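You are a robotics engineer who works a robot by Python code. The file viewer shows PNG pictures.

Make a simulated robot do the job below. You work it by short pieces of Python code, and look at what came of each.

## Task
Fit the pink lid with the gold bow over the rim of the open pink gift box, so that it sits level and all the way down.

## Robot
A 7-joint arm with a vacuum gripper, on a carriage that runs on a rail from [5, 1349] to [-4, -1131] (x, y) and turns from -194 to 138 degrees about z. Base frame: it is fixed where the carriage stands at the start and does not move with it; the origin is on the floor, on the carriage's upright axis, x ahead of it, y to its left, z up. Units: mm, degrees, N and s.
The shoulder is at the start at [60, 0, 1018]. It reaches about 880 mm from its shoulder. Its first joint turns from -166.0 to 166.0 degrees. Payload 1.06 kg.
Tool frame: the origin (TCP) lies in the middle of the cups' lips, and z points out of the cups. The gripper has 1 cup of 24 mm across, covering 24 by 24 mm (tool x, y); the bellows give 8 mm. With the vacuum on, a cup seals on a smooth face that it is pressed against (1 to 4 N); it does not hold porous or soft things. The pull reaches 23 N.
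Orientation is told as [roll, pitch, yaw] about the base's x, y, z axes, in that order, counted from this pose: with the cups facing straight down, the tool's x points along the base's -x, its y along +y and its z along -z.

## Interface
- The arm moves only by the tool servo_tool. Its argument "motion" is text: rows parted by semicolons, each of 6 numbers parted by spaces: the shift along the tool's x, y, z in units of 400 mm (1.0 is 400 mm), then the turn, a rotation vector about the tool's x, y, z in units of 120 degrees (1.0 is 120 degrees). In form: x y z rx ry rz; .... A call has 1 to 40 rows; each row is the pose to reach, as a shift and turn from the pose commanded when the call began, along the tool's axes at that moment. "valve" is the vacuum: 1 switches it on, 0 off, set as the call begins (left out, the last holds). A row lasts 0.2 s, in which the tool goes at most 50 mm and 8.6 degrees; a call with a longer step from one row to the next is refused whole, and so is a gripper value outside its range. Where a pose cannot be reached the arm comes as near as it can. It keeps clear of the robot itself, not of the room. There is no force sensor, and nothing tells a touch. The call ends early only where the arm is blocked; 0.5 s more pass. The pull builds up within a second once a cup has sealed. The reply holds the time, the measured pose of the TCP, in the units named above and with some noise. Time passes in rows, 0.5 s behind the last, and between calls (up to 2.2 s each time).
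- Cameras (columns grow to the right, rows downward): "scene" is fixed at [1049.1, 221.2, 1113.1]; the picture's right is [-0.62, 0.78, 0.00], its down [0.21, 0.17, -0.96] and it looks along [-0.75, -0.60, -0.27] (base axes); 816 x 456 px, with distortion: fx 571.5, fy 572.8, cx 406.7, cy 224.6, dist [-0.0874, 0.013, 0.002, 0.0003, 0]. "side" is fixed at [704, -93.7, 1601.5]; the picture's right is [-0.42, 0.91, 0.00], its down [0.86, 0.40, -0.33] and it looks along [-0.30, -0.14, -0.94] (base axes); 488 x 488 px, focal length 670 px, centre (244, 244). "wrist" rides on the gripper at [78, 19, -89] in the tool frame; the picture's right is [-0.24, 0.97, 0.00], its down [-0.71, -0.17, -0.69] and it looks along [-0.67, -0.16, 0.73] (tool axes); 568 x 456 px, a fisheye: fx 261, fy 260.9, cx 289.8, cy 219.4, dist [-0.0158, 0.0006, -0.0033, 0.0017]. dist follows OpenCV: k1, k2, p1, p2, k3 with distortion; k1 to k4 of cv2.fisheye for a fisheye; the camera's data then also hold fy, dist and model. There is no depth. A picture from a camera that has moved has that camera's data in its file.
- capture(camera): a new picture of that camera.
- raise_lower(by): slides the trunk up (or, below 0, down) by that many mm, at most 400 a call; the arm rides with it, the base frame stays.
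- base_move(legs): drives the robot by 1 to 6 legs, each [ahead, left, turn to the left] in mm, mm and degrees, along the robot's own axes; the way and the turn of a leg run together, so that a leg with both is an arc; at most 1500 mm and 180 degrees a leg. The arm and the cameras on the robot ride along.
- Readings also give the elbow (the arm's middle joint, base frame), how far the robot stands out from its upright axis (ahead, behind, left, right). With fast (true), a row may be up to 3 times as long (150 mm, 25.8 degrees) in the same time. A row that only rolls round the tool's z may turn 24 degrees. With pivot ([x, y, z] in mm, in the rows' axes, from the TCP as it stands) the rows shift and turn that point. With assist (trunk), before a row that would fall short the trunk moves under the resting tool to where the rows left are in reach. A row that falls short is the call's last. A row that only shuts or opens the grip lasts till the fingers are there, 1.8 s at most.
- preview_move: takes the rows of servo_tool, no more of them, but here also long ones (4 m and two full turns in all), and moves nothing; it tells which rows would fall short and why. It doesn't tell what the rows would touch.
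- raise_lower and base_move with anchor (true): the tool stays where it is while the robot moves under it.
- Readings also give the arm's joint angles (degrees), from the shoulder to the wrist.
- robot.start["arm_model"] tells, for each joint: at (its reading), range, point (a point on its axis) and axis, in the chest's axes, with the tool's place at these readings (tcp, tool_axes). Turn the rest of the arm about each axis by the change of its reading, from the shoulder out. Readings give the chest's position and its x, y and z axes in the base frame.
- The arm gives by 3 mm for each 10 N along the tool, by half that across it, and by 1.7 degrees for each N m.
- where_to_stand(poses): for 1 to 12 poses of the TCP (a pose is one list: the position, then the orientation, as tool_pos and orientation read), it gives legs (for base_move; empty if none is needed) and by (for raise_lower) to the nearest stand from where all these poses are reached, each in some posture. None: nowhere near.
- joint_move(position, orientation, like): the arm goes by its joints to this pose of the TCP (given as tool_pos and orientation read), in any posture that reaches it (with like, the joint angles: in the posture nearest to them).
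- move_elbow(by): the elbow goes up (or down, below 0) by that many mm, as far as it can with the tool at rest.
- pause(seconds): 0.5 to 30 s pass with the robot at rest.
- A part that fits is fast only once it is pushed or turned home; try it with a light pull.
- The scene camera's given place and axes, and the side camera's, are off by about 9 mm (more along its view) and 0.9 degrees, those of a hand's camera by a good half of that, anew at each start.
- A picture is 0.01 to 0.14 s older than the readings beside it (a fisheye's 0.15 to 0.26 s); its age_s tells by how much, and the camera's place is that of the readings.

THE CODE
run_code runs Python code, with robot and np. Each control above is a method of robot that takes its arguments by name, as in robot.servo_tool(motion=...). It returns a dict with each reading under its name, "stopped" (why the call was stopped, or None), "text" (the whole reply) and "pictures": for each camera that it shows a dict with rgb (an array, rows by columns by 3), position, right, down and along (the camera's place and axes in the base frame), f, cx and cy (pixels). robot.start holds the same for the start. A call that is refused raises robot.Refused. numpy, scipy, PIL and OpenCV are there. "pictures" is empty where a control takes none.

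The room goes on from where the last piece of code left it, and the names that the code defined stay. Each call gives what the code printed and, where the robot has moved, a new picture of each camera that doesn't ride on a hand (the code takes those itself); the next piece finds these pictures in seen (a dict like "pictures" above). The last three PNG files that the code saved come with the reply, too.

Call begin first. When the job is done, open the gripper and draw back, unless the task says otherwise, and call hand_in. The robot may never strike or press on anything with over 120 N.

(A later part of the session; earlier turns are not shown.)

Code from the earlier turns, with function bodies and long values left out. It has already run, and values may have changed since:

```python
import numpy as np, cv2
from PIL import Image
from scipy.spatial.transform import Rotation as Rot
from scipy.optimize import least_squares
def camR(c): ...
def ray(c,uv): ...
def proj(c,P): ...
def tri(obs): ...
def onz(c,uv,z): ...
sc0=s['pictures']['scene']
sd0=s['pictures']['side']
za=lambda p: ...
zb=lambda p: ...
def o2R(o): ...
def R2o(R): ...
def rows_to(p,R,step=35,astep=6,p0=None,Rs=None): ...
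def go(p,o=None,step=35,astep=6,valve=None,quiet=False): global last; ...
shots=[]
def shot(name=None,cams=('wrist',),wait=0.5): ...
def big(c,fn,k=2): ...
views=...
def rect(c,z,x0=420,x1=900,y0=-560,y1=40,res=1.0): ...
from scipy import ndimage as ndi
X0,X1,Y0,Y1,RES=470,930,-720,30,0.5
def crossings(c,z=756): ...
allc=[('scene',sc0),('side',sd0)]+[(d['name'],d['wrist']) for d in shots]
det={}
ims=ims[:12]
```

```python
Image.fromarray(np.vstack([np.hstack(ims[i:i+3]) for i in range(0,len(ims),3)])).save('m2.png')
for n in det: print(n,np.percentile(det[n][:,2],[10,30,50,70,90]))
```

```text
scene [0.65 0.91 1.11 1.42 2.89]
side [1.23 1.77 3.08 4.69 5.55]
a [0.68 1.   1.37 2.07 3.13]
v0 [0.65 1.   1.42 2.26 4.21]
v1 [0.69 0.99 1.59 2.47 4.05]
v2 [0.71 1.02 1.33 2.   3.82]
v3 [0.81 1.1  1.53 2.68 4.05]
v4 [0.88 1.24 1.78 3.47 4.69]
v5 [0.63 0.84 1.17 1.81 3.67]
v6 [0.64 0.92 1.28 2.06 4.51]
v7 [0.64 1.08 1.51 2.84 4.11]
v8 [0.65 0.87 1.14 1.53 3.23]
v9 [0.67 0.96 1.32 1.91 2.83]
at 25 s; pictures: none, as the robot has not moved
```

View /workdir/runs/start0/m2.png

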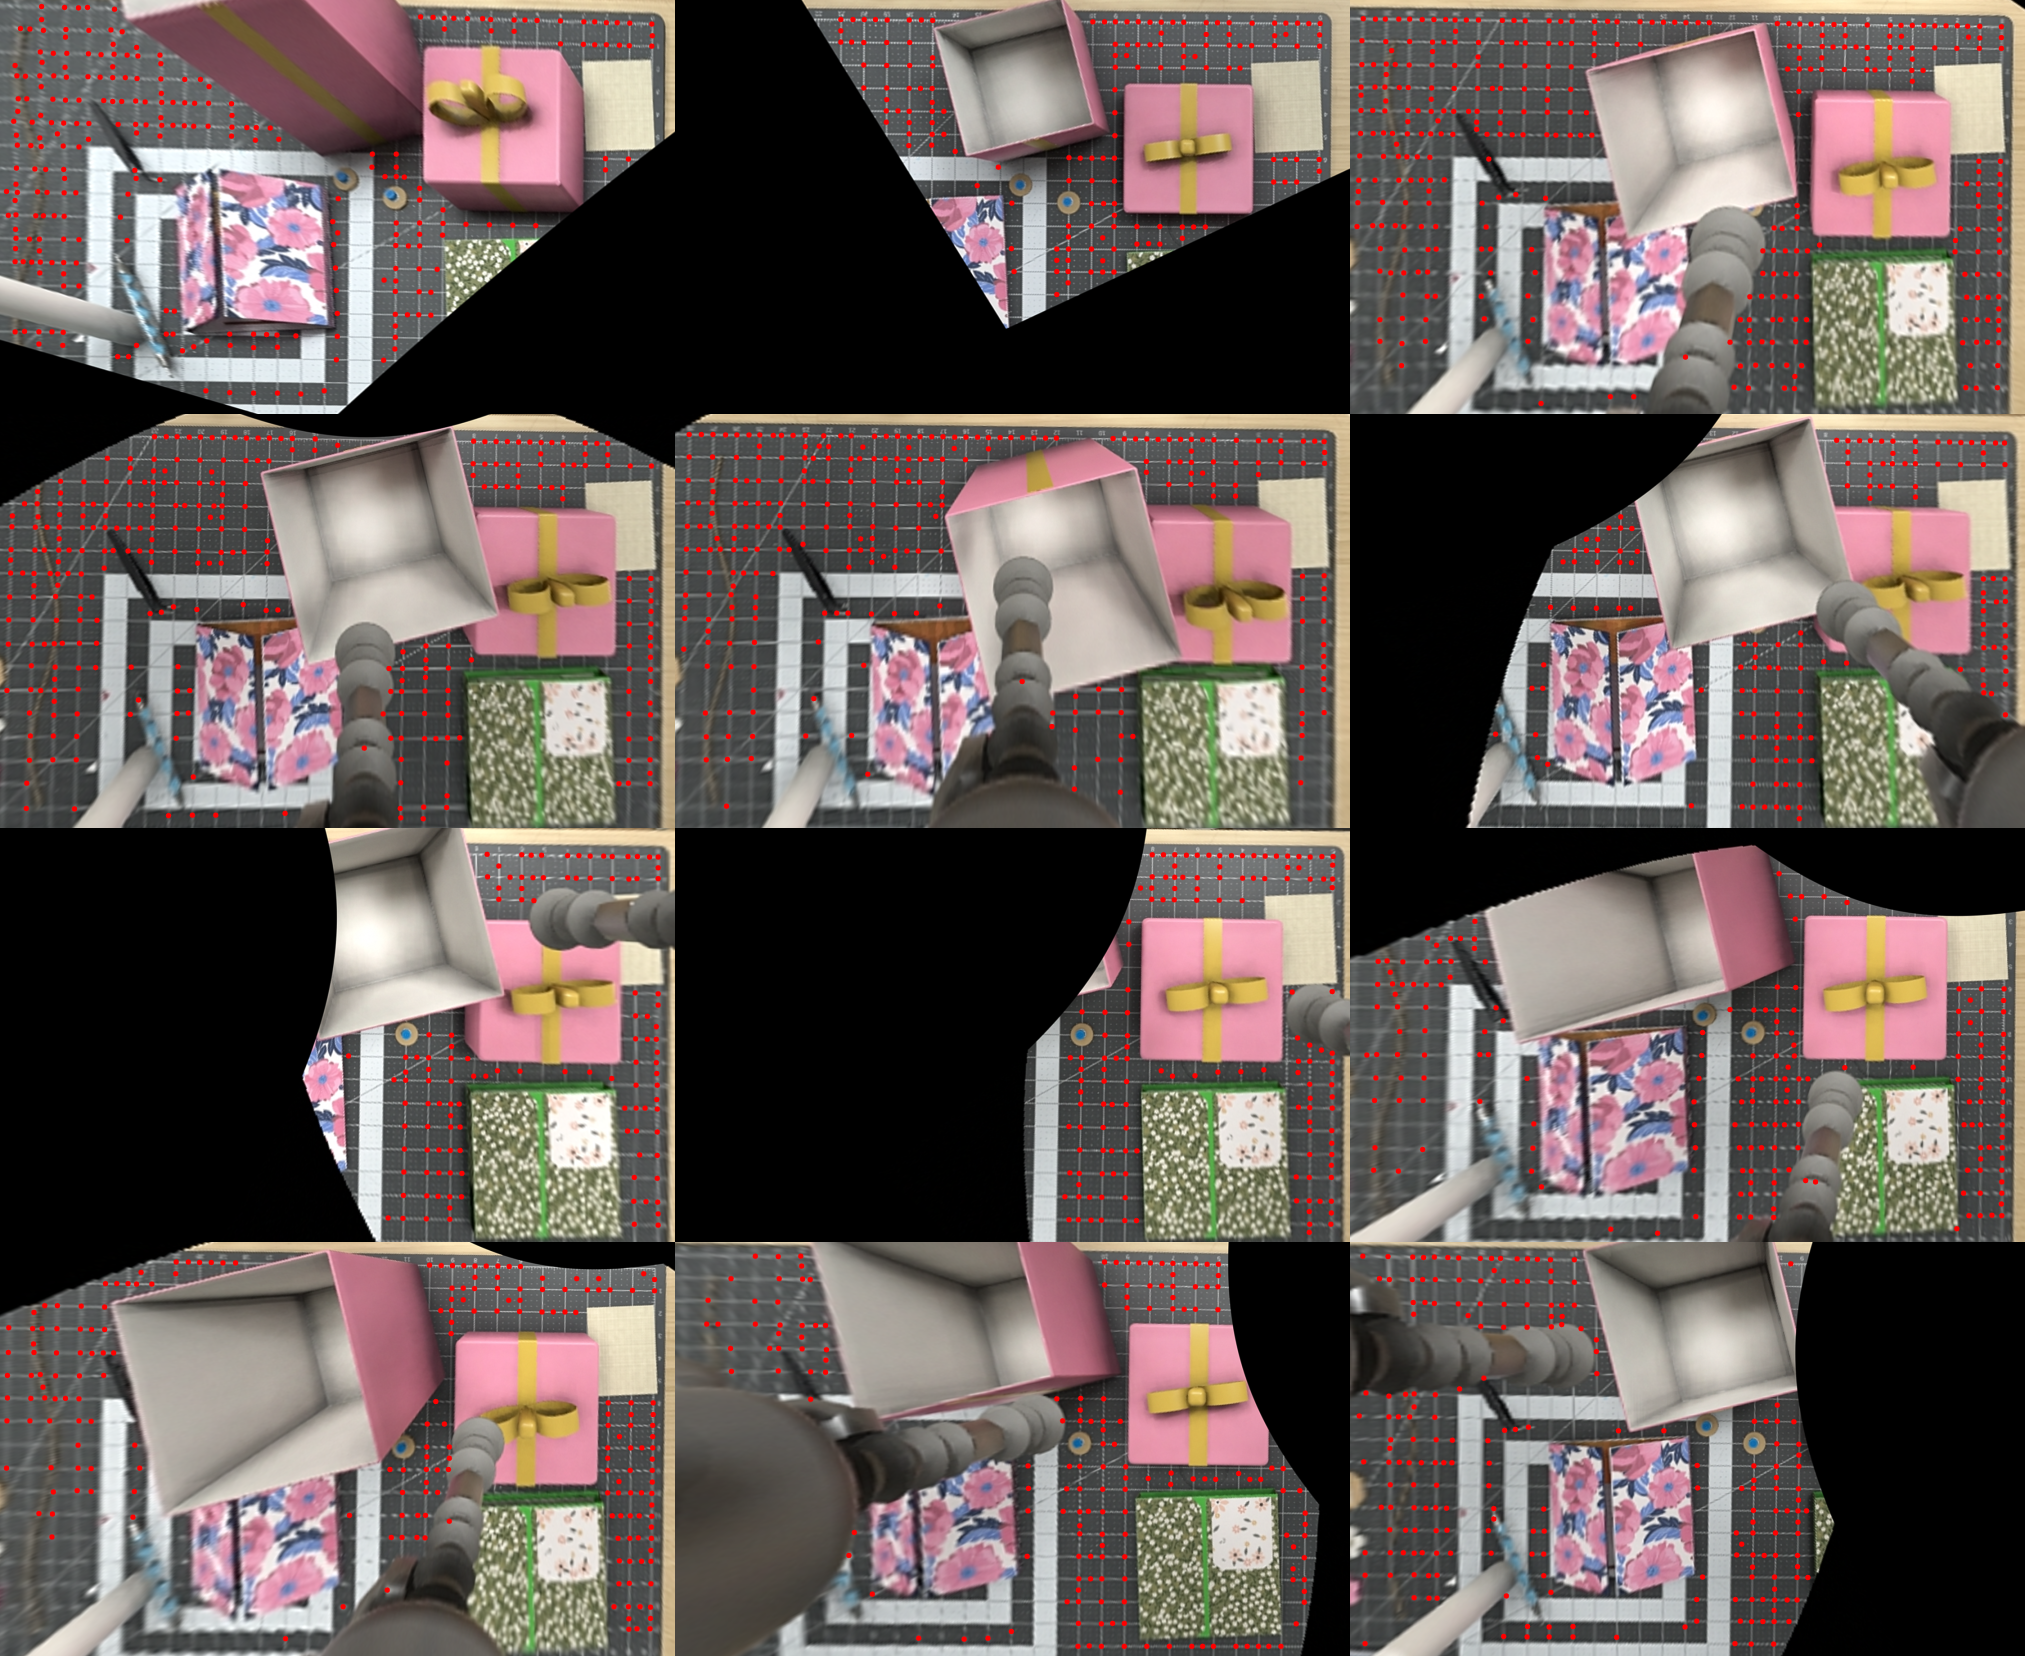

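```python
from scipy.spatial import cKDTree
def strong(pts):
    T=cKDTree(pts[:,:2]); keep=[]
    for i,p in enumerate(pts):
        nb=T.query_ball_point(p[:2],19)
        if p[2]>=pts[nb,2].max() and p[2]>0.9: keep.append(i)
    return pts[keep]
def lattice(pts,ref=(696,-248)):
    P=pts[:,:2]; wt=pts[:,2]*np.exp(-np.sum((P-ref)**2,1)/(2*130**2))
    ph=np.array([np.angle((wt*np.exp(2j*np.pi*(P[:,a]-ref[a])/25.4)).sum())/2/np.pi*25.4+ref[a] for a in (0,1)])
    G=(P-ph)/25.4; dist=np.linalg.norm(P-ref,axis=1)
    for it,(rad,tol) in enumerate([(170,.2),(220,.15),(280,.12),(350,.1),(450,.07),(450,.06)]):
        I=np.round(G); ok=(np.abs(G-I).max(1)<tol)&(dist<rad)
        if it<2:
            A=np.linalg.lstsq(np.c_[P[ok],np.ones(ok.sum())],I[ok],rcond=None)[0]; G=np.c_[P,np.ones(len(P))]@A
        else:
            H,_=cv2.findHomography(P[ok],I[ok],0); G=cv2.perspectiveTransform(P[None],H)[0]
    return P[ok],I[ok],ph,np.abs(G-I)[ok].std()*25.4
obs={}
for n,c in allc:
    sp=strong(det[n]);P,I,ph,e=lattice(sp)
    obs[n]=(proj(c,np.c_[P,np.full(len(P),756)]),I); print(n,len(sp),len(P),ph,round(e,2))
HE_t=np.array([78.3,19.3,-88.7]);HE_R=Rot.from_rotvec(np.radians([-30.57,-38.83,98.02])).as_matrix()
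def rv(v): return Rot.from_rotvec(np.radians(v)).as_matrix()
def mkcam(c,pos,R):
    c=dict(c);c['position']=pos;c['right'],c['down'],c['along']=R.T;return c
def wcam(c,p,R,he,dv=np.zeros(6)):
    R=rv(dv[3:])@R;p=p+dv[:3]
    return mkcam(c,p+R@(HE_t+he[:3]),R@rv(he[3:])@HE_R)
def fcam(c,v): return mkcam(c,c['position']+v[:3],rv(v[3:])@camR(c))
def gridP(I,g):
    return (np.c_[I*g[4:6],np.zeros(len(I))]@rv([0,0,g[3]]).T)+g[:3]
W=shots[:11]
def unpack(x):
    cams={'scene':fcam(sc0,x[12:18]),'side':fcam(sd0,x[18:24])}
    for i,d in enumerate(W): cams[d['name']]=wcam(d['wrist'],d['p'],o2R(d['o']),x[6:12],x[24+6*i:30+6*i])
    return cams
def res(x):
    cams=unpack(x);r=[]
    for n,(uv,I) in obs.items():
        e=(proj(cams[n],gridP(I,x[:6]))-uv).ravel()/0.25
        r.append(np.sign(e)*np.sqrt(2*(np.sqrt(1+e*e)-1)))
    r+= [x[6:12]/[3,3,3,.5,.5,.5],x[12:18]/[9,9,9,.9,.9,.9],x[18:24]/[9,9,9,.9,.9,.9],(x[24:].reshape(-1,6)/[.4,.4,.4,.1,.1,.1]).ravel()]
    return np.concatenate(r)
x0=np.zeros(24+6*len(W));x0[:6]=[696,-248,756,0,25.4,25.4]
sol=least_squares(res,x0,x_scale='jac');x=sol.x
sd_=np.sqrt(np.diag(np.linalg.inv(sol.jac.T@sol.jac)))
print(x[:24].reshape(-1,6));print(sd_[:24].reshape(-1,6));print(x[24:].reshape(-1,6))
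cams=unpack(x)
for n,(uv,I) in obs.items(): print(n,np.sqrt(((proj(cams[n],gridP(I,x[:6]))-uv)**2).mean()).round(2),end='; ')
```

```text
scene 107 71 [ 692.85 -253.6 ] 0.3
side 85 78 [ 696.44 -257.12] 0.06
a 161 133 [ 698.88 -247.82] 0.22
v0 150 130 [ 702.08 -246.61] 0.29
v1 141 122 [ 699.82 -247.52] 0.25
v2 69 55 [ 701.73 -244.56] 0.25
v3 64 53 [ 700.46 -244.18] 0.29
v4 77 71 [ 701.21 -243.09] 0.2
v5 80 68 [ 698.14 -246.93] 0.22
v6 83 75 [ 698.68 -245.59] 0.19
v7 85 72 [ 694.07 -244.88] 0.16
v8 90 56 [ 692.57 -246.74] 0.27
v9 168 126 [ 695.17 -248.72] 0.24
[[ 698.72 -242.95  752.92   -0.13   25.35   25.38]
 [  -0.24   -0.44    0.99   -0.62    0.25   -0.65]
 [   2.38    5.73    2.11    0.8    -0.      0.29]
 [   0.95    7.6     1.19    0.49   -0.07    0.23]]
[[0.24 0.24 2.76 0.09 0.04 0.04]
 [0.22 0.21 2.71 0.03 0.03 0.09]
 [1.08 1.06 2.73 0.02 0.03 0.09]
 [2.12 0.99 2.85 0.06 0.14 0.09]]
[[-0.1   0.32  0.07 -0.1  -0.02 -0.03]
 [ 1.2  -1.34 -0.17 -0.05 -0.03 -0.13]
 [-1.56  1.41  0.4  -0.04  0.02 -0.16]
 [ 0.17  0.57 -1.02  0.1   0.14 -0.02]
 [ 0.34  0.51 -0.12  0.13 -0.02  0.22]
 [-0.23 -0.66  0.43  0.07  0.03 -0.02]
 [-0.11 -0.46  0.1   0.04  0.07  0.03]
 [-0.35 -0.69 -0.14  0.02  0.01  0.06]
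 [-0.39  0.66 -0.37  0.05  0.16  0.08]
 [ 0.4  -0.88  0.17 -0.02  0.02 -0.03]
 [ 0.63  0.53  0.66  0.13 -0.02  0.02]]
scene 0.18; side 0.08; a 0.17; v0 0.21; v1 0.2; v2 0.34; v3 0.21; v4 0.21; v5 0.19; v6 0.17; v7 0.17; v8 0.22; v9 0.17;
at 25 s; pictures: none, as the robot has not moved
```

```python
def src_pose(d,mode):
    if mode=='read': return d['p'],o2R(d['o'])
    if mode=='cmd': return d['cp'],d['cR']
    R=camR(d['wrist'])@HE_R.T; return d['wrist']['position']-R@HE_t,R
sols={}
for mode in ('read','cmd','pic'):
    def unpack(x):
        cams={'scene':fcam(sc0,x[12:18]),'side':fcam(sd0,x[18:24])}
        for i,d in enumerate(W): cams[d['name']]=wcam(d['wrist'],*src_pose(d,mode),x[6:12],x[24+6*i:30+6*i])
        return cams
    def res(x):
        cams=unpack(x);r=[]
        for n,(uv,I) in obs.items():
            e=(proj(cams[n],gridP(I,x[:6]))-uv).ravel()/0.2
            r.append(np.sign(e)*np.sqrt(2*(np.sqrt(1+e*e)-1)))
        r+= [x[6:12]/[3,3,3,.5,.5,.5],x[12:18]/[9,9,9,.9,.9,.9],x[18:24]/[9,9,9,.9,.9,.9],(x[24:].reshape(-1,6)/[.8,.8,.8,.15,.15,.15]).ravel()]
        return np.concatenate(r)
    sol=least_squares(res,x0,x_scale='jac');x=sol.x;sols[mode]=(x,unpack(x))
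    print(mode,sol.cost);print(x[:24].reshape(-1,6));print(x[24:].reshape(-1,6));print(x[24:].reshape(-1,6).std(0))
for i in range(4):
    r=robot.pause(seconds=0.5);c=robot.capture(camera='wrist')['pictures']['wrist'];print(r['tool_pos'],r['orientation'],c['position'],r['joint angles'],r['chest position'])
```

```text
read 666.0461171549648
[[ 698.61 -243.01  753.64   -0.21   25.33   25.36]
 [  -0.35   -0.31    0.46   -0.62    0.26   -0.58]
 [   2.53    4.83    2.51    0.8    -0.      0.22]
 [   0.93    7.52    1.16    0.48   -0.07    0.16]]
[[-0.12  0.45  0.   -0.1  -0.03 -0.03]
 [ 1.12 -1.3  -0.17 -0.04 -0.02 -0.13]
 [-1.7   1.68  0.39 -0.04 -0.   -0.17]
 [ 0.1   0.66 -1.19  0.13  0.13 -0.03]
 [ 0.48  0.5  -0.2   0.17  0.    0.24]
 [-0.09 -0.81  0.44  0.1   0.04 -0.02]
 [-0.08 -0.61  0.14  0.05  0.08  0.04]
 [-0.28 -0.73 -0.13  0.03  0.01  0.06]
 [-0.43  0.66 -0.39  0.04  0.15  0.08]
 [ 0.37 -1.17  0.41  0.1   0.09 -0.01]
 [ 0.59  0.58  0.67  0.14 -0.    0.02]]
[0.69 0.91 0.49 0.08 0.06 0.1 ]
cmd 670.1021580284666
[[ 699.66 -242.04  752.68   -0.18   25.33   25.36]
 [  -0.38    0.21    0.16   -0.6     0.33   -0.68]
 [   3.38    6.01    1.58    0.8    -0.      0.25]
 [   1.88    8.51    0.28    0.48   -0.08    0.19]]
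[[ 0.07 -0.16 -0.73  0.02 -0.1  -0.1 ]
 [-0.59 -0.98  0.08 -0.12 -0.01 -0.1 ]
 [-1.03  1.07 -0.25 -0.13  0.01 -0.14]
 [ 0.74  0.85 -1.87  0.22 -0.01  0.1 ]
 [ 0.18 -0.59 -0.11  0.15 -0.07 -0.03]
 [-0.27  0.02 -0.09 -0.01  0.08 -0.29]
 [ 0.15  0.12 -0.01  0.07  0.2   0.07]
 [ 0.94 -0.62  1.    0.04  0.12  0.09]
 [-0.63  0.36  0.86  0.13  0.06  0.1 ]
 [ 0.3  -0.58  0.35  0.08 -0.2   0.32]
 [ 0.1   0.38  0.75 -0.18 -0.06  0.05]]
[0.56 0.62 0.77 0.12 0.11 0.15]
pic 658.9390228620321
[[ 697.57 -242.61  753.73   -0.22   25.32   25.36]
 [   0.23   -0.08    0.34   -0.62    0.25   -0.57]
 [   1.45    5.07    2.51    0.8    -0.      0.22]
 [  -0.08    7.9     1.04    0.48   -0.07    0.15]]
[[ 0.17  0.53  0.43 -0.04  0.04 -0.01]
 [-1.69 -0.38 -0.86  0.02  0.06  0.04]
 [-0.18  0.84  0.06 -0.07  0.04 -0.04]
 [ 0.72 -0.37 -0.44  0.08  0.01  0.05]
 [ 0.59  0.45  0.52  0.14  0.04  0.18]
 [-0.27 -0.22 -0.06  0.06  0.11 -0.02]
 [ 0.39 -0.1  -0.47  0.01  0.04 -0.13]
 [-0.62 -0.28  0.41 -0.09 -0.06 -0.01]
 [-0.2  -0.4   0.13 -0.01 -0.01 -0.06]
 [-0.03 -0.56  0.69  0.21  0.06  0.07]
 [ 1.11  0.4  -0.44  0.01 -0.07 -0.02]]
[0.72 0.45 0.47 0.08 0.05 0.08]
[618.6, -280.5, 941.1] [-0.2, -0.1, -19.9] [ 550.6 -235.3 1030.9] [25.4, 50.9, -2.4, 54.8, 1.8, 74.3, -7.5] [-0.1, 1.0, 1018.2]
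[618.6, -280.5, 941.2] [-0.2, -0.1, -19.9] [ 550.6 -235.3 1030.9] [25.4, 50.9, -2.4, 54.8, 1.8, 74.3, -7.5] [-0.1, 1.0, 1018.2]
[618.6, -280.5, 941.2] [-0.2, -0.1, -19.9] [ 550.6 -235.3 1030.9] [25.4, 50.9, -2.4, 54.8, 1.8, 74.3, -7.5] [-0.1, 1.0, 1018.2]
[618.6, -280.5, 941.2] [-0.2, -0.1, -19.9] [ 550.6 -235.3 1030.9] [25.4, 50.9, -2.4, 54.8, 1.8, 74.3, -7.5] [-0.1, 1.0, 1018.2]
at 27 s; pictures: scene, side
```

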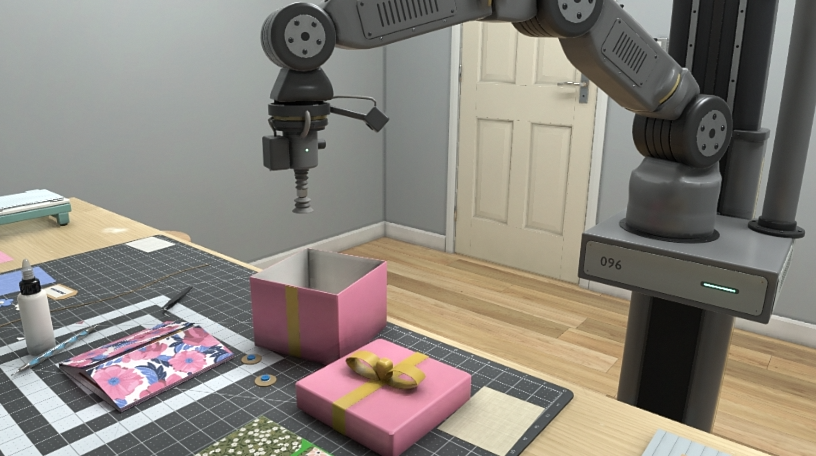

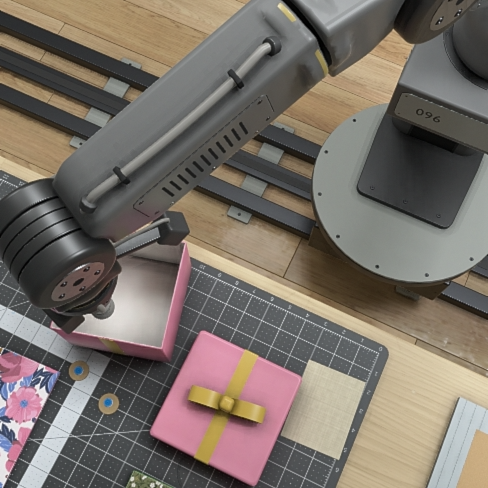

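```python
XS,CAMS=sols['read']; G=XS[:6]; HE=XS[6:12]; ZT=G[2]
# cuboid: centre of top (3), rot (roll,pitch,yaw), a,b,h,r
def cub_edges(m):
    c=np.array(m[:3]);R=Rot.from_euler('xyz',m[3:6],degrees=True).as_matrix();a,b,h,r=m[6:10]
    hs=np.array([a/2,b/2,h/2]);cc=c-R[:,2]*h/2;E={}
    for ax in range(3):
        o=[k for k in range(3) if k!=ax]
        for s1 in(-1,1):
            for s2 in(-1,1):
                p=np.zeros(3);p[o[0]]=s1*(hs[o[0]]-r);p[o[1]]=s2*(hs[o[1]]-r)
                nm='xyz'[o[0]]+'-+'[s1>0]+'xyz'[o[1]]+'-+'[s2>0]
                E[nm]=(cc+R@p,R[:,ax],hs[ax]-r,s1*R[:,o[0]],s2*R[:,o[1]])
    return E
def samp(img,uv):
    return np.stack([ndi.map_coordinates(img[...,k].astype(float),[uv[...,1],uv[...,0]],order=1,mode='nearest') for k in range(3)],-1)
def ispink(v): return (v[...,0]>v[...,1]*1.18)&(v[...,2]>v[...,1]*1.02)&(v[...,0]>60)
def sil_pts(c,m,sr=3.0,skip=(),need_pink=True,stepmm=3):
    out=[];E=cub_edges(m);r=m[9];H,Wd=c['rgb'].shape[:2]
    for nm,(p,d,L,n1,n2) in E.items():
        if any(k in nm for k in skip): continue
        v=c['position']-p
        if (v@n1>0)==(v@n2>0): continue
        n=np.cross(d,v);n/=np.linalg.norm(n)
        if n@(n1+n2)<0:n=-n
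        t=np.arange(-L+4,L-4,stepmm);P=p+t[:,None]*d+n*r
        uv=proj(c,P);T=proj(c,P+d*.5)-uv;T/=np.linalg.norm(T,axis=1)[:,None];N=np.c_[-T[:,1],T[:,0]]
        N*=np.sign(np.sum(N*(proj(c,P+n)-uv),1))[:,None]
        ss=np.arange(-sr-2,sr+2.01,.25)
        for u,nn,tt in zip(uv,N,T):
            if not(6<u[0]<Wd-6 and 6<u[1]<H-6):continue
            pr=np.mean([samp(c['rgb'],u+ss[:,None]*nn+k*tt) for k in(-1,0,1)],0)
            g=-ndi.gaussian_filter1d(pr[:,0],2,order=1)*4
            k=8+np.argmax(g[8:-8])
            if k in(8,len(ss)-9) or g[k]<14: continue
            ins=pr[k-5];o=pr[k+7]
            if o.max()<20 or o.max()>135 or (o.max()-o.min())>22: continue
            if need_pink and not ispink(ins): continue
            if not need_pink and ins[0]<110: continue
            a,b,cc=g[k-1:k+2];dk=.5*(a-cc)/(a-2*b+cc)
            out.append((nm,u+(ss[k]+dk*.25)*nn))
    return out
def prep(c,pts):
    D={}
    for nm,u in pts: D.setdefault(nm,[]).append(u)
    return [(c,nm,ray(c,np.array(u))) for nm,u in D.items() if len(u)>=3]
def sil_res(m,data,px=True,bias=0):
    E=cub_edges(m);out=[]
    for c,nm,rays in data:
        p,d,L,n1,n2=E[nm];n=np.cross(rays,d);n/=np.linalg.norm(n,axis=1)[:,None];n*=np.sign(n@(n1+n2))[:,None]
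        e=n@(c['position']-p)-m[9]
        k=c['f']/np.linalg.norm(c['position']-p)
        out.append(e*k-bias if px else e-bias/k)
    return out
def fit(m,free,cl,srs=(5,2.5,2),usebias=False,**kw):
    m=np.array(m,float);bias=0
    for sr in srs:
        data=sum([prep(c,sil_pts(c,m,sr,**kw)) for c in cl],[])
        def f(v):
            mm=m.copy();mm[free]=v[:-1];return np.r_[np.concatenate(sil_res(mm,data,bias=v[-1])),v[-1]*(0.1 if usebias else 1e3)]
        so=least_squares(f,np.r_[m[free],0],loss='cauchy',f_scale=.3);m[free]=so.x[:-1];bias=so.x[-1]
    print('fit',m,'bias',round(bias,2),'n',len(so.fun),'med',np.median(np.abs(so.fun)).round(3))
    return m,data
cl=[]
for n,c in CAMS.items(): c['name']=n;cl.append(c)
mb=[572,-305,853,0,0,14,129,129,99,0.5];ml=[637,-139,782,0,0,0,137,137,28,2]
for ub in (False,True):
    mb,db=fit(mb,[0,1,2,5,6,7],cl,skip=('z-',),need_pink=False,usebias=ub)
    ml,dl=fit(ml,[0,1,2,5,6,7,9],cl,skip=('z-',),usebias=ub)
for m,dd in((mb,db),(ml,dl)):
    print([(c['name'],nm,len(e),round(float(np.median(e)),2)) for (c,nm,_),e in zip(dd,sil_res(m,dd,px=False))])
```

```text
fit [ 573.72 -302.06  850.86    0.      0.     14.47  130.23  130.1    99.      0.5 ] bias 0.0 n 918 med 0.192
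fit [ 639.16 -133.51  783.63    0.      0.     -0.28  138.98  139.34   28.      2.88] bias 0.0 n 922 med 0.122
fit [ 573.74 -302.05  850.66    0.      0.     14.49  129.87  129.71   99.      0.5 ] bias 0.31 n 916 med 0.183
fit [ 639.16 -133.52  783.63    0.      0.     -0.28  138.97  139.33   28.      2.88] bias 0.0 n 923 med 0.122
[('scene', 'y-z+', 3, 0.2), ('side', 'y-z+', 39, 0.27), ('side', 'x-z+', 17, 0.68), ('side', 'x-y+', 11, 0.15), ('a', 'y-z+', 26, 0.4), ('a', 'x+z+', 10, 0.08), ('a', 'x-y-', 30, 0.34), ('a', 'x+y+', 30, 0.47), ('v0', 'y-z+', 26, 0.25), ('v0', 'y+z+', 18, 0.63), ('v0', 'x-z+', 27, 0.32), ('v0', 'x+z+', 15, -0.02), ('v1', 'y-z+', 16, 0.31), ('v1', 'y+z+', 7, 0.6), ('v1', 'x+z+', 22, 0.14), ('v1', 'x-y-', 29, 0.01), ('v1', 'x-y+', 27, 0.15), ('v2', 'y-z+', 19, 0.14), ('v2', 'y+z+', 17, 0.32), ('v2', 'x-z+', 10, 0.16), ('v2', 'x+z+', 21, 0.12), ('v3', 'y+z+', 16, -0.14), ('v3', 'x+z+', 21, -0.01), ('v4', 'x+z+', 4, 0.3), ('v4', 'x+y+', 30, 0.05), ('v5', 'y-z+', 21, 0.21), ('v5', 'x+z+', 16, 0.28), ('v5', 'x+y+', 21, 0.55), ('v6', 'y-z+', 34, 0.24), ('v6', 'x-z+', 37, 0.24), ('v6', 'x+z+', 9, 0.13), ('v6', 'x-y+', 20, -0.01), ('v6', 'x+y+', 19, 0.17), ('v7', 'y-z+', 34, 0.28), ('v7', 'x-y+', 7, 0.09), ('v7', 'x+y-', 3, 0.22), ('v8', 'y-z+', 36, 0.67), ('v8', 'y+z+', 19, -0.22), ('v8', 'x-z+', 19, 0.42), ('v8', 'x+z+', 26, 0.4), ('v9', 'y-z+', 33, 0.3), ('v9', 'x-z+', 21, 0.17), ('v9', 'x+z+', 19, 0.35), ('v9', 'x+y+', 30, 0.48)]
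[('scene', 'y-z+', 16, -0.46), ('scene', 'x-z+', 34, 0.08), ('scene', 'x-y+', 5, -1.19), ('side', 'y-z+', 42, 0.24), ('side', 'y+z+', 23, -0.16), ('side', 'x-z+', 35, 0.22), ('side', 'x+z+', 33, -0.03), ('a', 'y+z+', 25, 0.19), ('a', 'x+z+', 34, -0.11), ('a', 'x+y-', 5, -0.65), ('v0', 'y+z+', 25, 0.07), ('v0', 'x+z+', 34, -0.17), ('v0', 'x+y-', 4, -1.09), ('v1', 'y+z+', 21, 0.08), ('v1', 'x+z+', 12, -0.15), ('v2', 'y+z+', 20, 0.03), ('v2', 'x+z+', 15, 0.1), ('v2', 'x+y-', 5, -1.0), ('v3', 'y+z+', 23, -0.21), ('v3', 'x+z+', 34, 0.09), ('v3', 'x+y-', 5, -1.16), ('v4', 'y+z+', 22, -0.1), ('v4', 'x-z+', 32, 0.05), ('v4', 'x+z+', 35, 0.08), ('v4', 'x-y-', 5, -0.82), ('v4', 'x+y-', 5, -0.12), ('v5', 'y-z+', 42, 0.04), ('v5', 'y+z+', 23, 0.1), ('v5', 'x-z+', 23, -0.15), ('v5', 'x+z+', 35, 0.0), ('v6', 'y-z+', 28, 0.17), ('v6', 'y+z+', 26, 0.09), ('v6', 'x+z+', 24, -0.03), ('v6', 'x-y-', 4, -1.39), ('v7', 'y-z+', 42, -0.15), ('v7', 'y+z+', 5, -0.16), ('v7', 'x-z+', 23, -0.06), ('v7', 'x+z+', 35, 0.11), ('v9', 'y+z+', 23, -0.06), ('v9', 'x+z+', 35, 0.01), ('v9', 'x+y-', 5, -0.66)]
at 27 s; pictures: none, as the robot has not moved
```

```python
gl=np.array([-27,-25.]);gp=ml[:2]+rv([0,0,ml[5]])[:2,:2]@gl;print(gp)
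go([gp[0]+.5,gp[1]+.5,900],[0,0,0])
go([gp[0]+.5,gp[1]+.5,815],[0,0,0],step=20)
d=shot('hover',('wrist','scene','side'),wait=1)
def calc(d):
    sc=dict(CAMS['scene']);sc['rgb']=d['scene']['rgb'];sd=dict(CAMS['side']);sd['rgb']=d['side']['rgb']
    wc=wcam(d['wrist'],d['p'],o2R(d['o']),HE);wc['name']='wrist'
    return sc,sd,wc
def draw(c,polys,box=None,k=4):
    x0,y0,x1,y1=box or (0,0,c['rgb'].shape[1],c['rgb'].shape[0])
    im=cv2.resize(c['rgb'][y0:y1,x0:x1],None,fx=k,fy=k,interpolation=cv2.INTER_CUBIC)
    for P,col in polys:
        uv=((proj(c,P)-[x0,y0]+.5)*k-.5)
        cv2.polylines(im,[np.round(uv*16).astype(np.int32)],False,col,1,cv2.LINE_AA,4)
    return im
def circ(p,r,R=np.eye(3)):
    t=np.linspace(0,2*np.pi,40);return np.array(p)+np.c_[r*np.cos(t),r*np.sin(t),0*t]@R.T
def cub_polys(m,col,only=None):
    mm=np.array(m,float);mm[9]=0
    return [(p+np.linspace(-L,L,20)[:,None]*dd,col) for nm,(p,dd,L,_,_) in cub_edges(mm).items() if only is None or only in nm]
ml[8]=ml[2]-ZT;mb[8]=mb[2]-ZT
sc,sd,wc=calc(d)
pl=[(circ(d['p'],12),(0,255,0)),(circ([d['p'][0],d['p'][1],ml[2]],12),(0,0,255))]+cub_polys(ml,(0,255,255))+cub_polys(mb,(255,255,0))
Image.fromarray(draw(sc,pl,(235,235,485,456),5)).save('a.png')
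Image.fromarray(draw(wc,pl,(60,0,520,300),3)).save('w.png')
print(d['p'],d['o'])
```

```text
[ 612.04 -158.38]
cmd [ 612.54 -157.88  900.  ] [0. 0. 0.] meas [612.1, -157.7, 899.6] [0.1, 0.2, 0.2] stopped None
cmd [ 612.54 -157.88  815.  ] [0. 0. 0.] meas [610.1, -157.4, 813.0] [0.2, 0.3, 0.1] stopped None
[ 610.2 -157.5  813.4] [0.2 0.2 0.1]
at 31 s; pictures: scene, side, a.png, w.png
```

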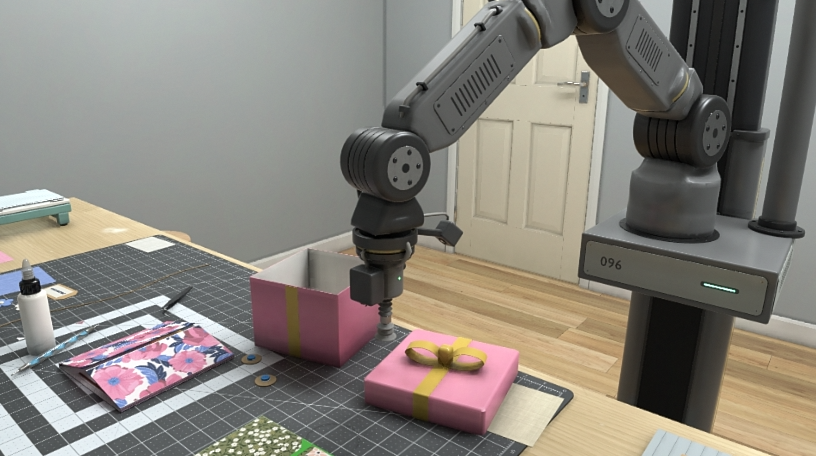

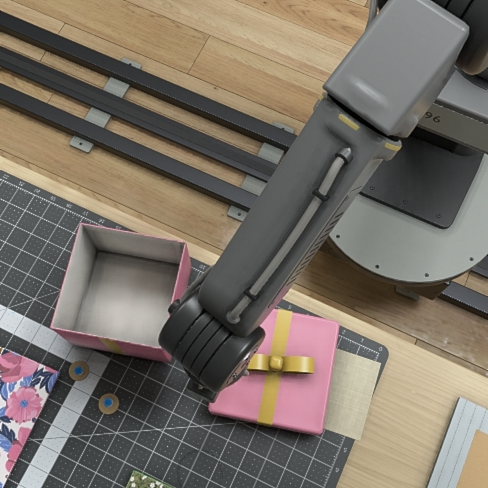

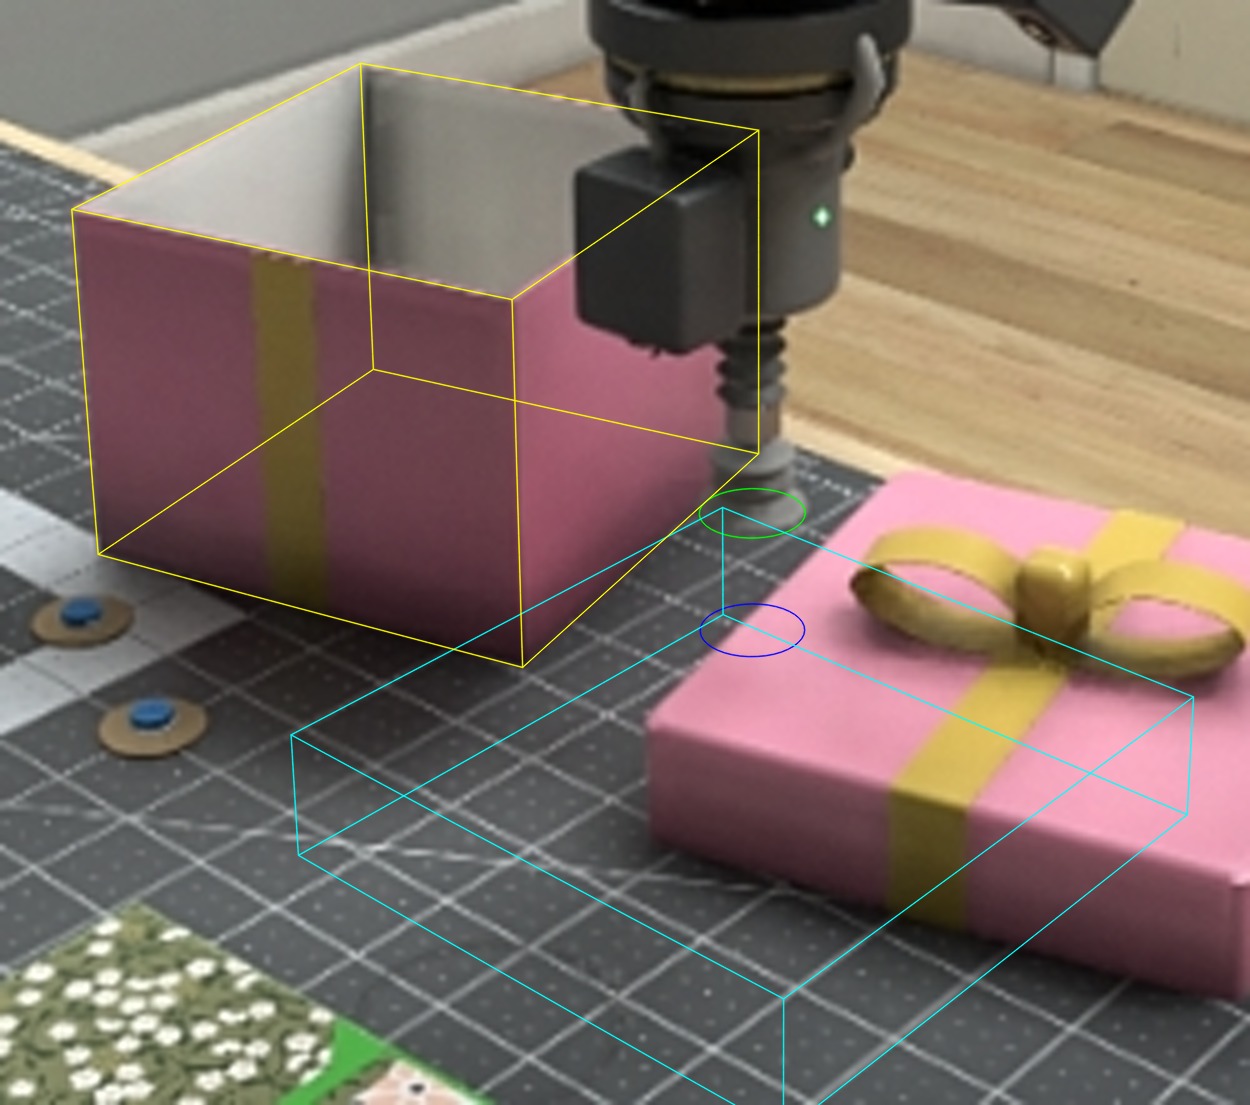

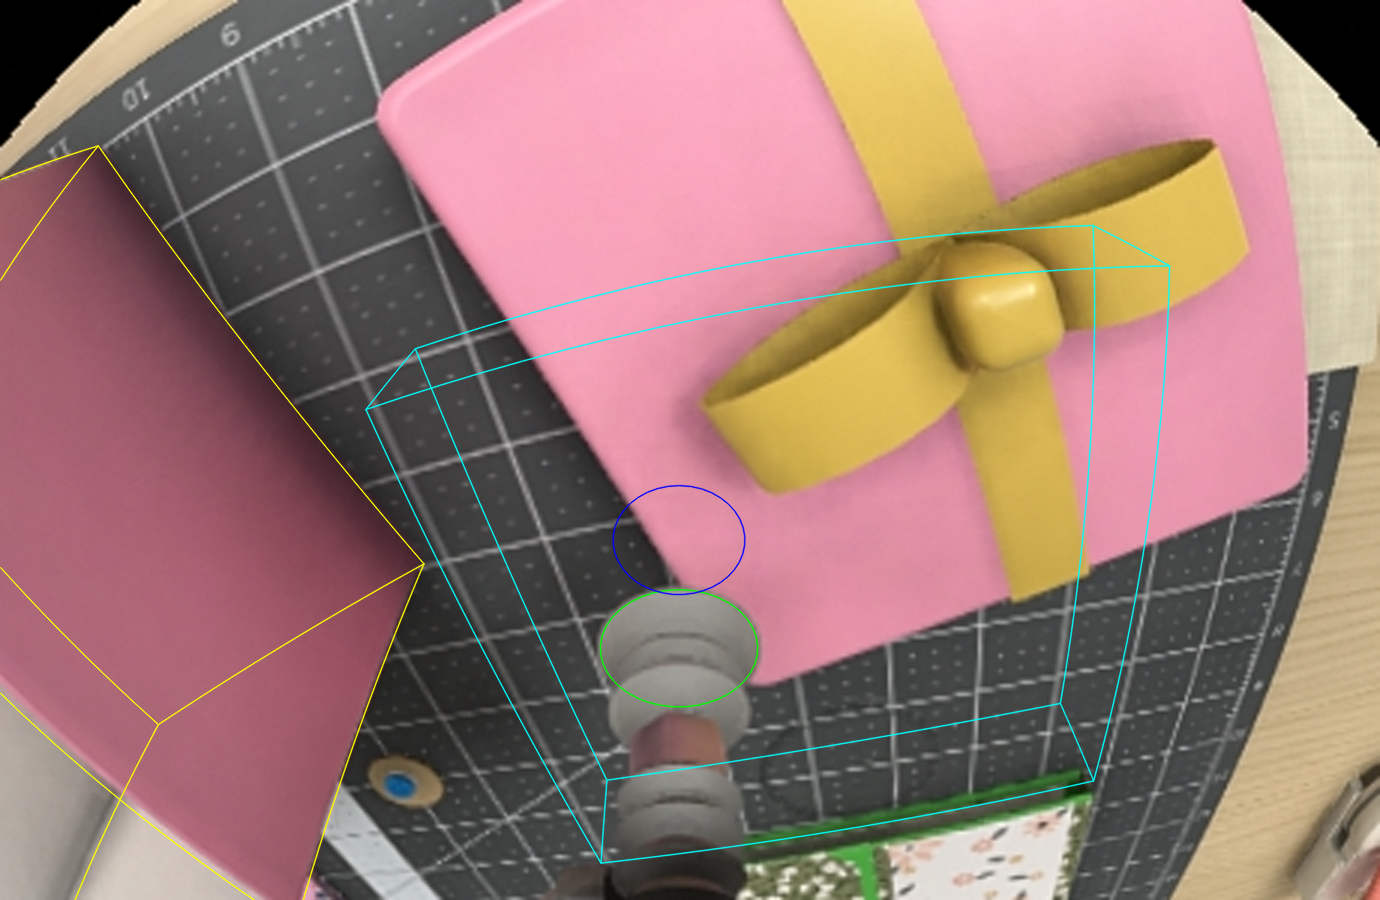

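```python
go([612,-158,890],[0,0,0])
d=shot('re0',('wrist','scene','side'),wait=1)
P,e=tri([(CAMS['scene'],(446,349)),(CAMS['side'],(276,363))]);print(P,e)
go([570,-110,890],[0,0,14])
d=shot('re1',('wrist','scene','side'),wait=1)
def locate(wc,z=None):
    # camera pose from the mat's grid
    z=ZT if z is None else z
    pts,_=crossings(wc,z);sp=strong(pts)
    Lc=(sp[:,:2]-G[:2])@rv([0,0,G[3]])[:2,:2]/G[4:6];I=np.round(Lc);ok=np.abs(Lc-I).max(1)<.17
    uv=proj(wc,np.c_[sp[ok,:2],np.full(ok.sum(),z)]);PP=gridP(I[ok],G)
    def f(v):
        e=(proj(fcam(wc,v),PP)-uv).ravel()/.2
        return np.r_[np.sign(e)*np.sqrt(2*np.log1p(e*e/4)*2),v/[1,1,1,.15,.15,.15]]
    so=least_squares(f,np.zeros(6));c=fcam(wc,so.x)
    print('locate n',ok.sum(),'corr',so.x,'med px',np.median(np.abs(proj(c,PP)-uv)).round(2))
    return c,so.x
sc,sd,wc=calc(d);wc,_=locate(wc)
sc1,sd1,wc1=calc(shots[-2]);wc1,_=locate(wc1)
m=ml.copy();m[:2]=P[:2];m[5]=15
ml2,dl=fit(m,[0,1,5],[sc,sd,wc,sc1,sd1,wc1],srs=(9,5,2.5,2),skip=('z-',))
print([(c['name'],nm,len(e),round(float(np.median(e)),2)) for (c,nm,_),e in zip(dl,sil_res(ml2,dl,px=False))])
pl=cub_polys(ml2,(0,255,255))+cub_polys(mb,(255,255,0))
Image.fromarray(draw(sc,pl,(235,235,555,456),4)).save('a.png')
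Image.fromarray(draw(wc,pl,(0,0,568,300),2)).save('w.png')
```

```text
cmd [ 612. -158.  890.] [0. 0. 0.] meas [612.6, -158.0, 891.4] [0.2, 0.2, 0.1] stopped None
[ 571.72 -100.1   802.35] [0.23825452474091421, 0.22570046441572822]
cmd [ 570. -110.  890.] [ 0.  0. 14.] meas [569.6, -109.5, 891.4] [-0.2, -0.3, 13.8] stopped None
locate n 61 corr [-0.53 -0.52  0.77 -0.   -0.03  0.01] med px 0.17
locate n 95 corr [ 0.01  0.15  1.04  0.   -0.05 -0.05] med px 0.08
fit [ 571.2  -100.78  783.63    0.      0.     13.83  138.97  139.33   29.99    2.88] bias -0.0 n 358 med 0.163
[('scene', 'y-z+', 39, -0.31), ('side', 'y-z+', 39, 0.03), ('side', 'y+z+', 9, -0.46), ('side', 'x+y-', 6, -1.14), ('side', 'x+y+', 6, -1.56), ('wrist', 'y-z+', 42, 0.06), ('wrist', 'y+z+', 12, 0.09), ('wrist', 'x+z+', 26, -0.05), ('wrist', 'x-y-', 3, -0.32), ('wrist', 'x-y+', 6, -0.64), ('scene', 'y-z+', 38, -0.29), ('side', 'y-z+', 5, -0.05), ('side', 'y+z+', 9, -0.45), ('side', 'x-z+', 15, 0.3), ('side', 'x+y-', 6, -1.14), ('side', 'x+y+', 6, -1.55), ('wrist', 'y-z+', 42, 0.07), ('wrist', 'y+z+', 5, 0.07), ('wrist', 'x-z+', 8, -0.06), ('wrist', 'x+z+', 35, 0.01)]
at 35 s; pictures: scene, side, a.png, w.png
```

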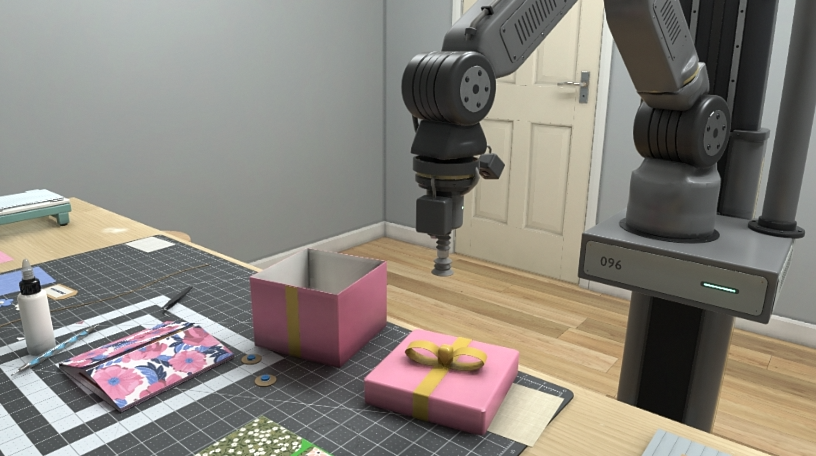

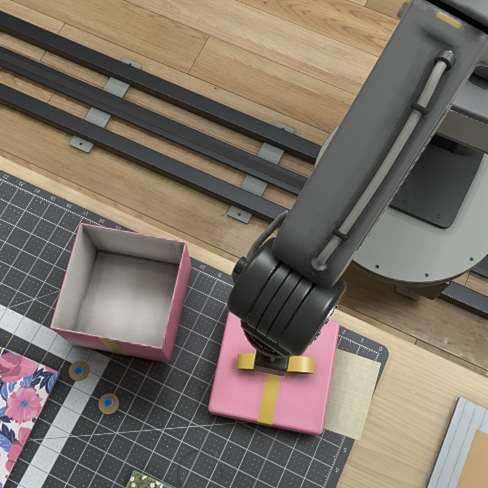

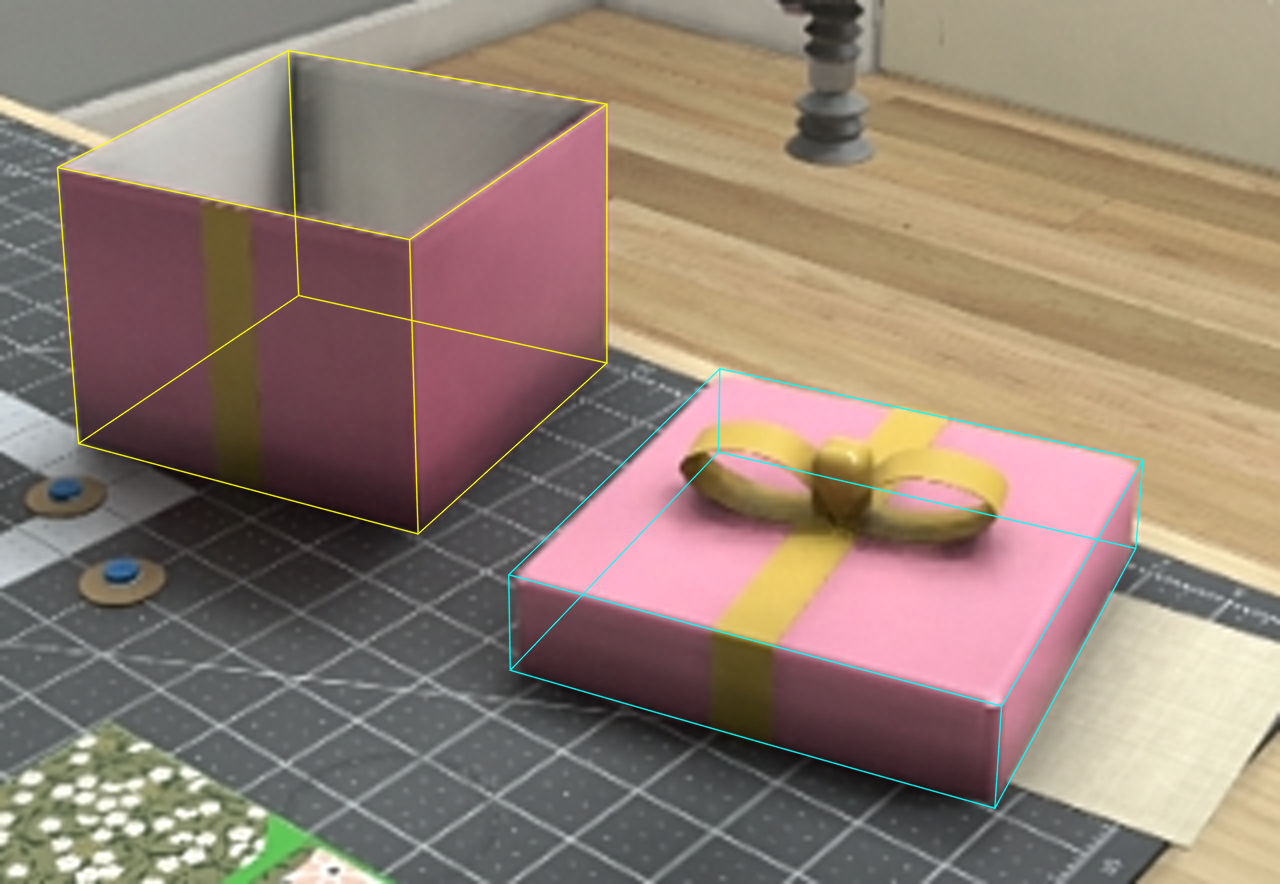

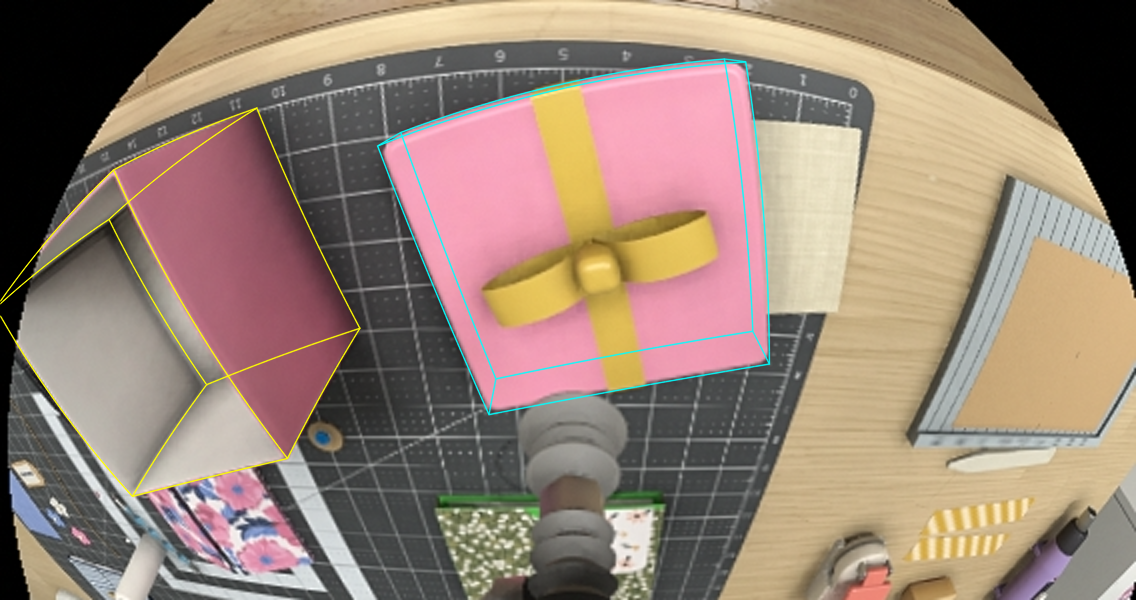

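```python
gp=ml2[:2]+rv([0,0,ml2[5]])[:2,:2]@gl;print(gp)
go([gp[0]+1,gp[1],870],[0,0,14])
go([gp[0]+1,gp[1],815],[0,0,14],step=15)
d=shot('hover2',('wrist','scene','side'),wait=1)
sc,sd,wc=calc(d);wc,v=locate(wc)
pl=[(circ(d['p'],12),(0,255,0)),(circ([d['p'][0],d['p'][1],ml[2]],12),(0,0,255))]+cub_polys(ml2,(0,255,255))+cub_polys(mb,(255,255,0))
Image.fromarray(draw(sc,pl,(235,235,555,456),4)).save('a.png')
Image.fromarray(draw(wc,pl,(60,0,520,300),3)).save('w.png')
print(d['p'],d['o'])
```

```text
[ 550.96 -131.51]
cmd [ 551.96 -131.51  870.  ] [ 0.  0. 14.] meas [552.5, -130.6, 870.2] [-0.1, -0.2, 13.8] stopped None
cmd [ 551.96 -131.51  815.  ] [ 0.  0. 14.] meas [550.5, -131.1, 815.2] [-0.1, -0.1, 13.6] stopped None
locate n 55 corr [ 1.17 -0.61  1.06  0.06  0.08 -0.03] med px 0.14
[ 550.6 -131.1  815.6] [-0.1 -0.2 13.8]
at 38 s; pictures: scene, side, a.png, w.png
```

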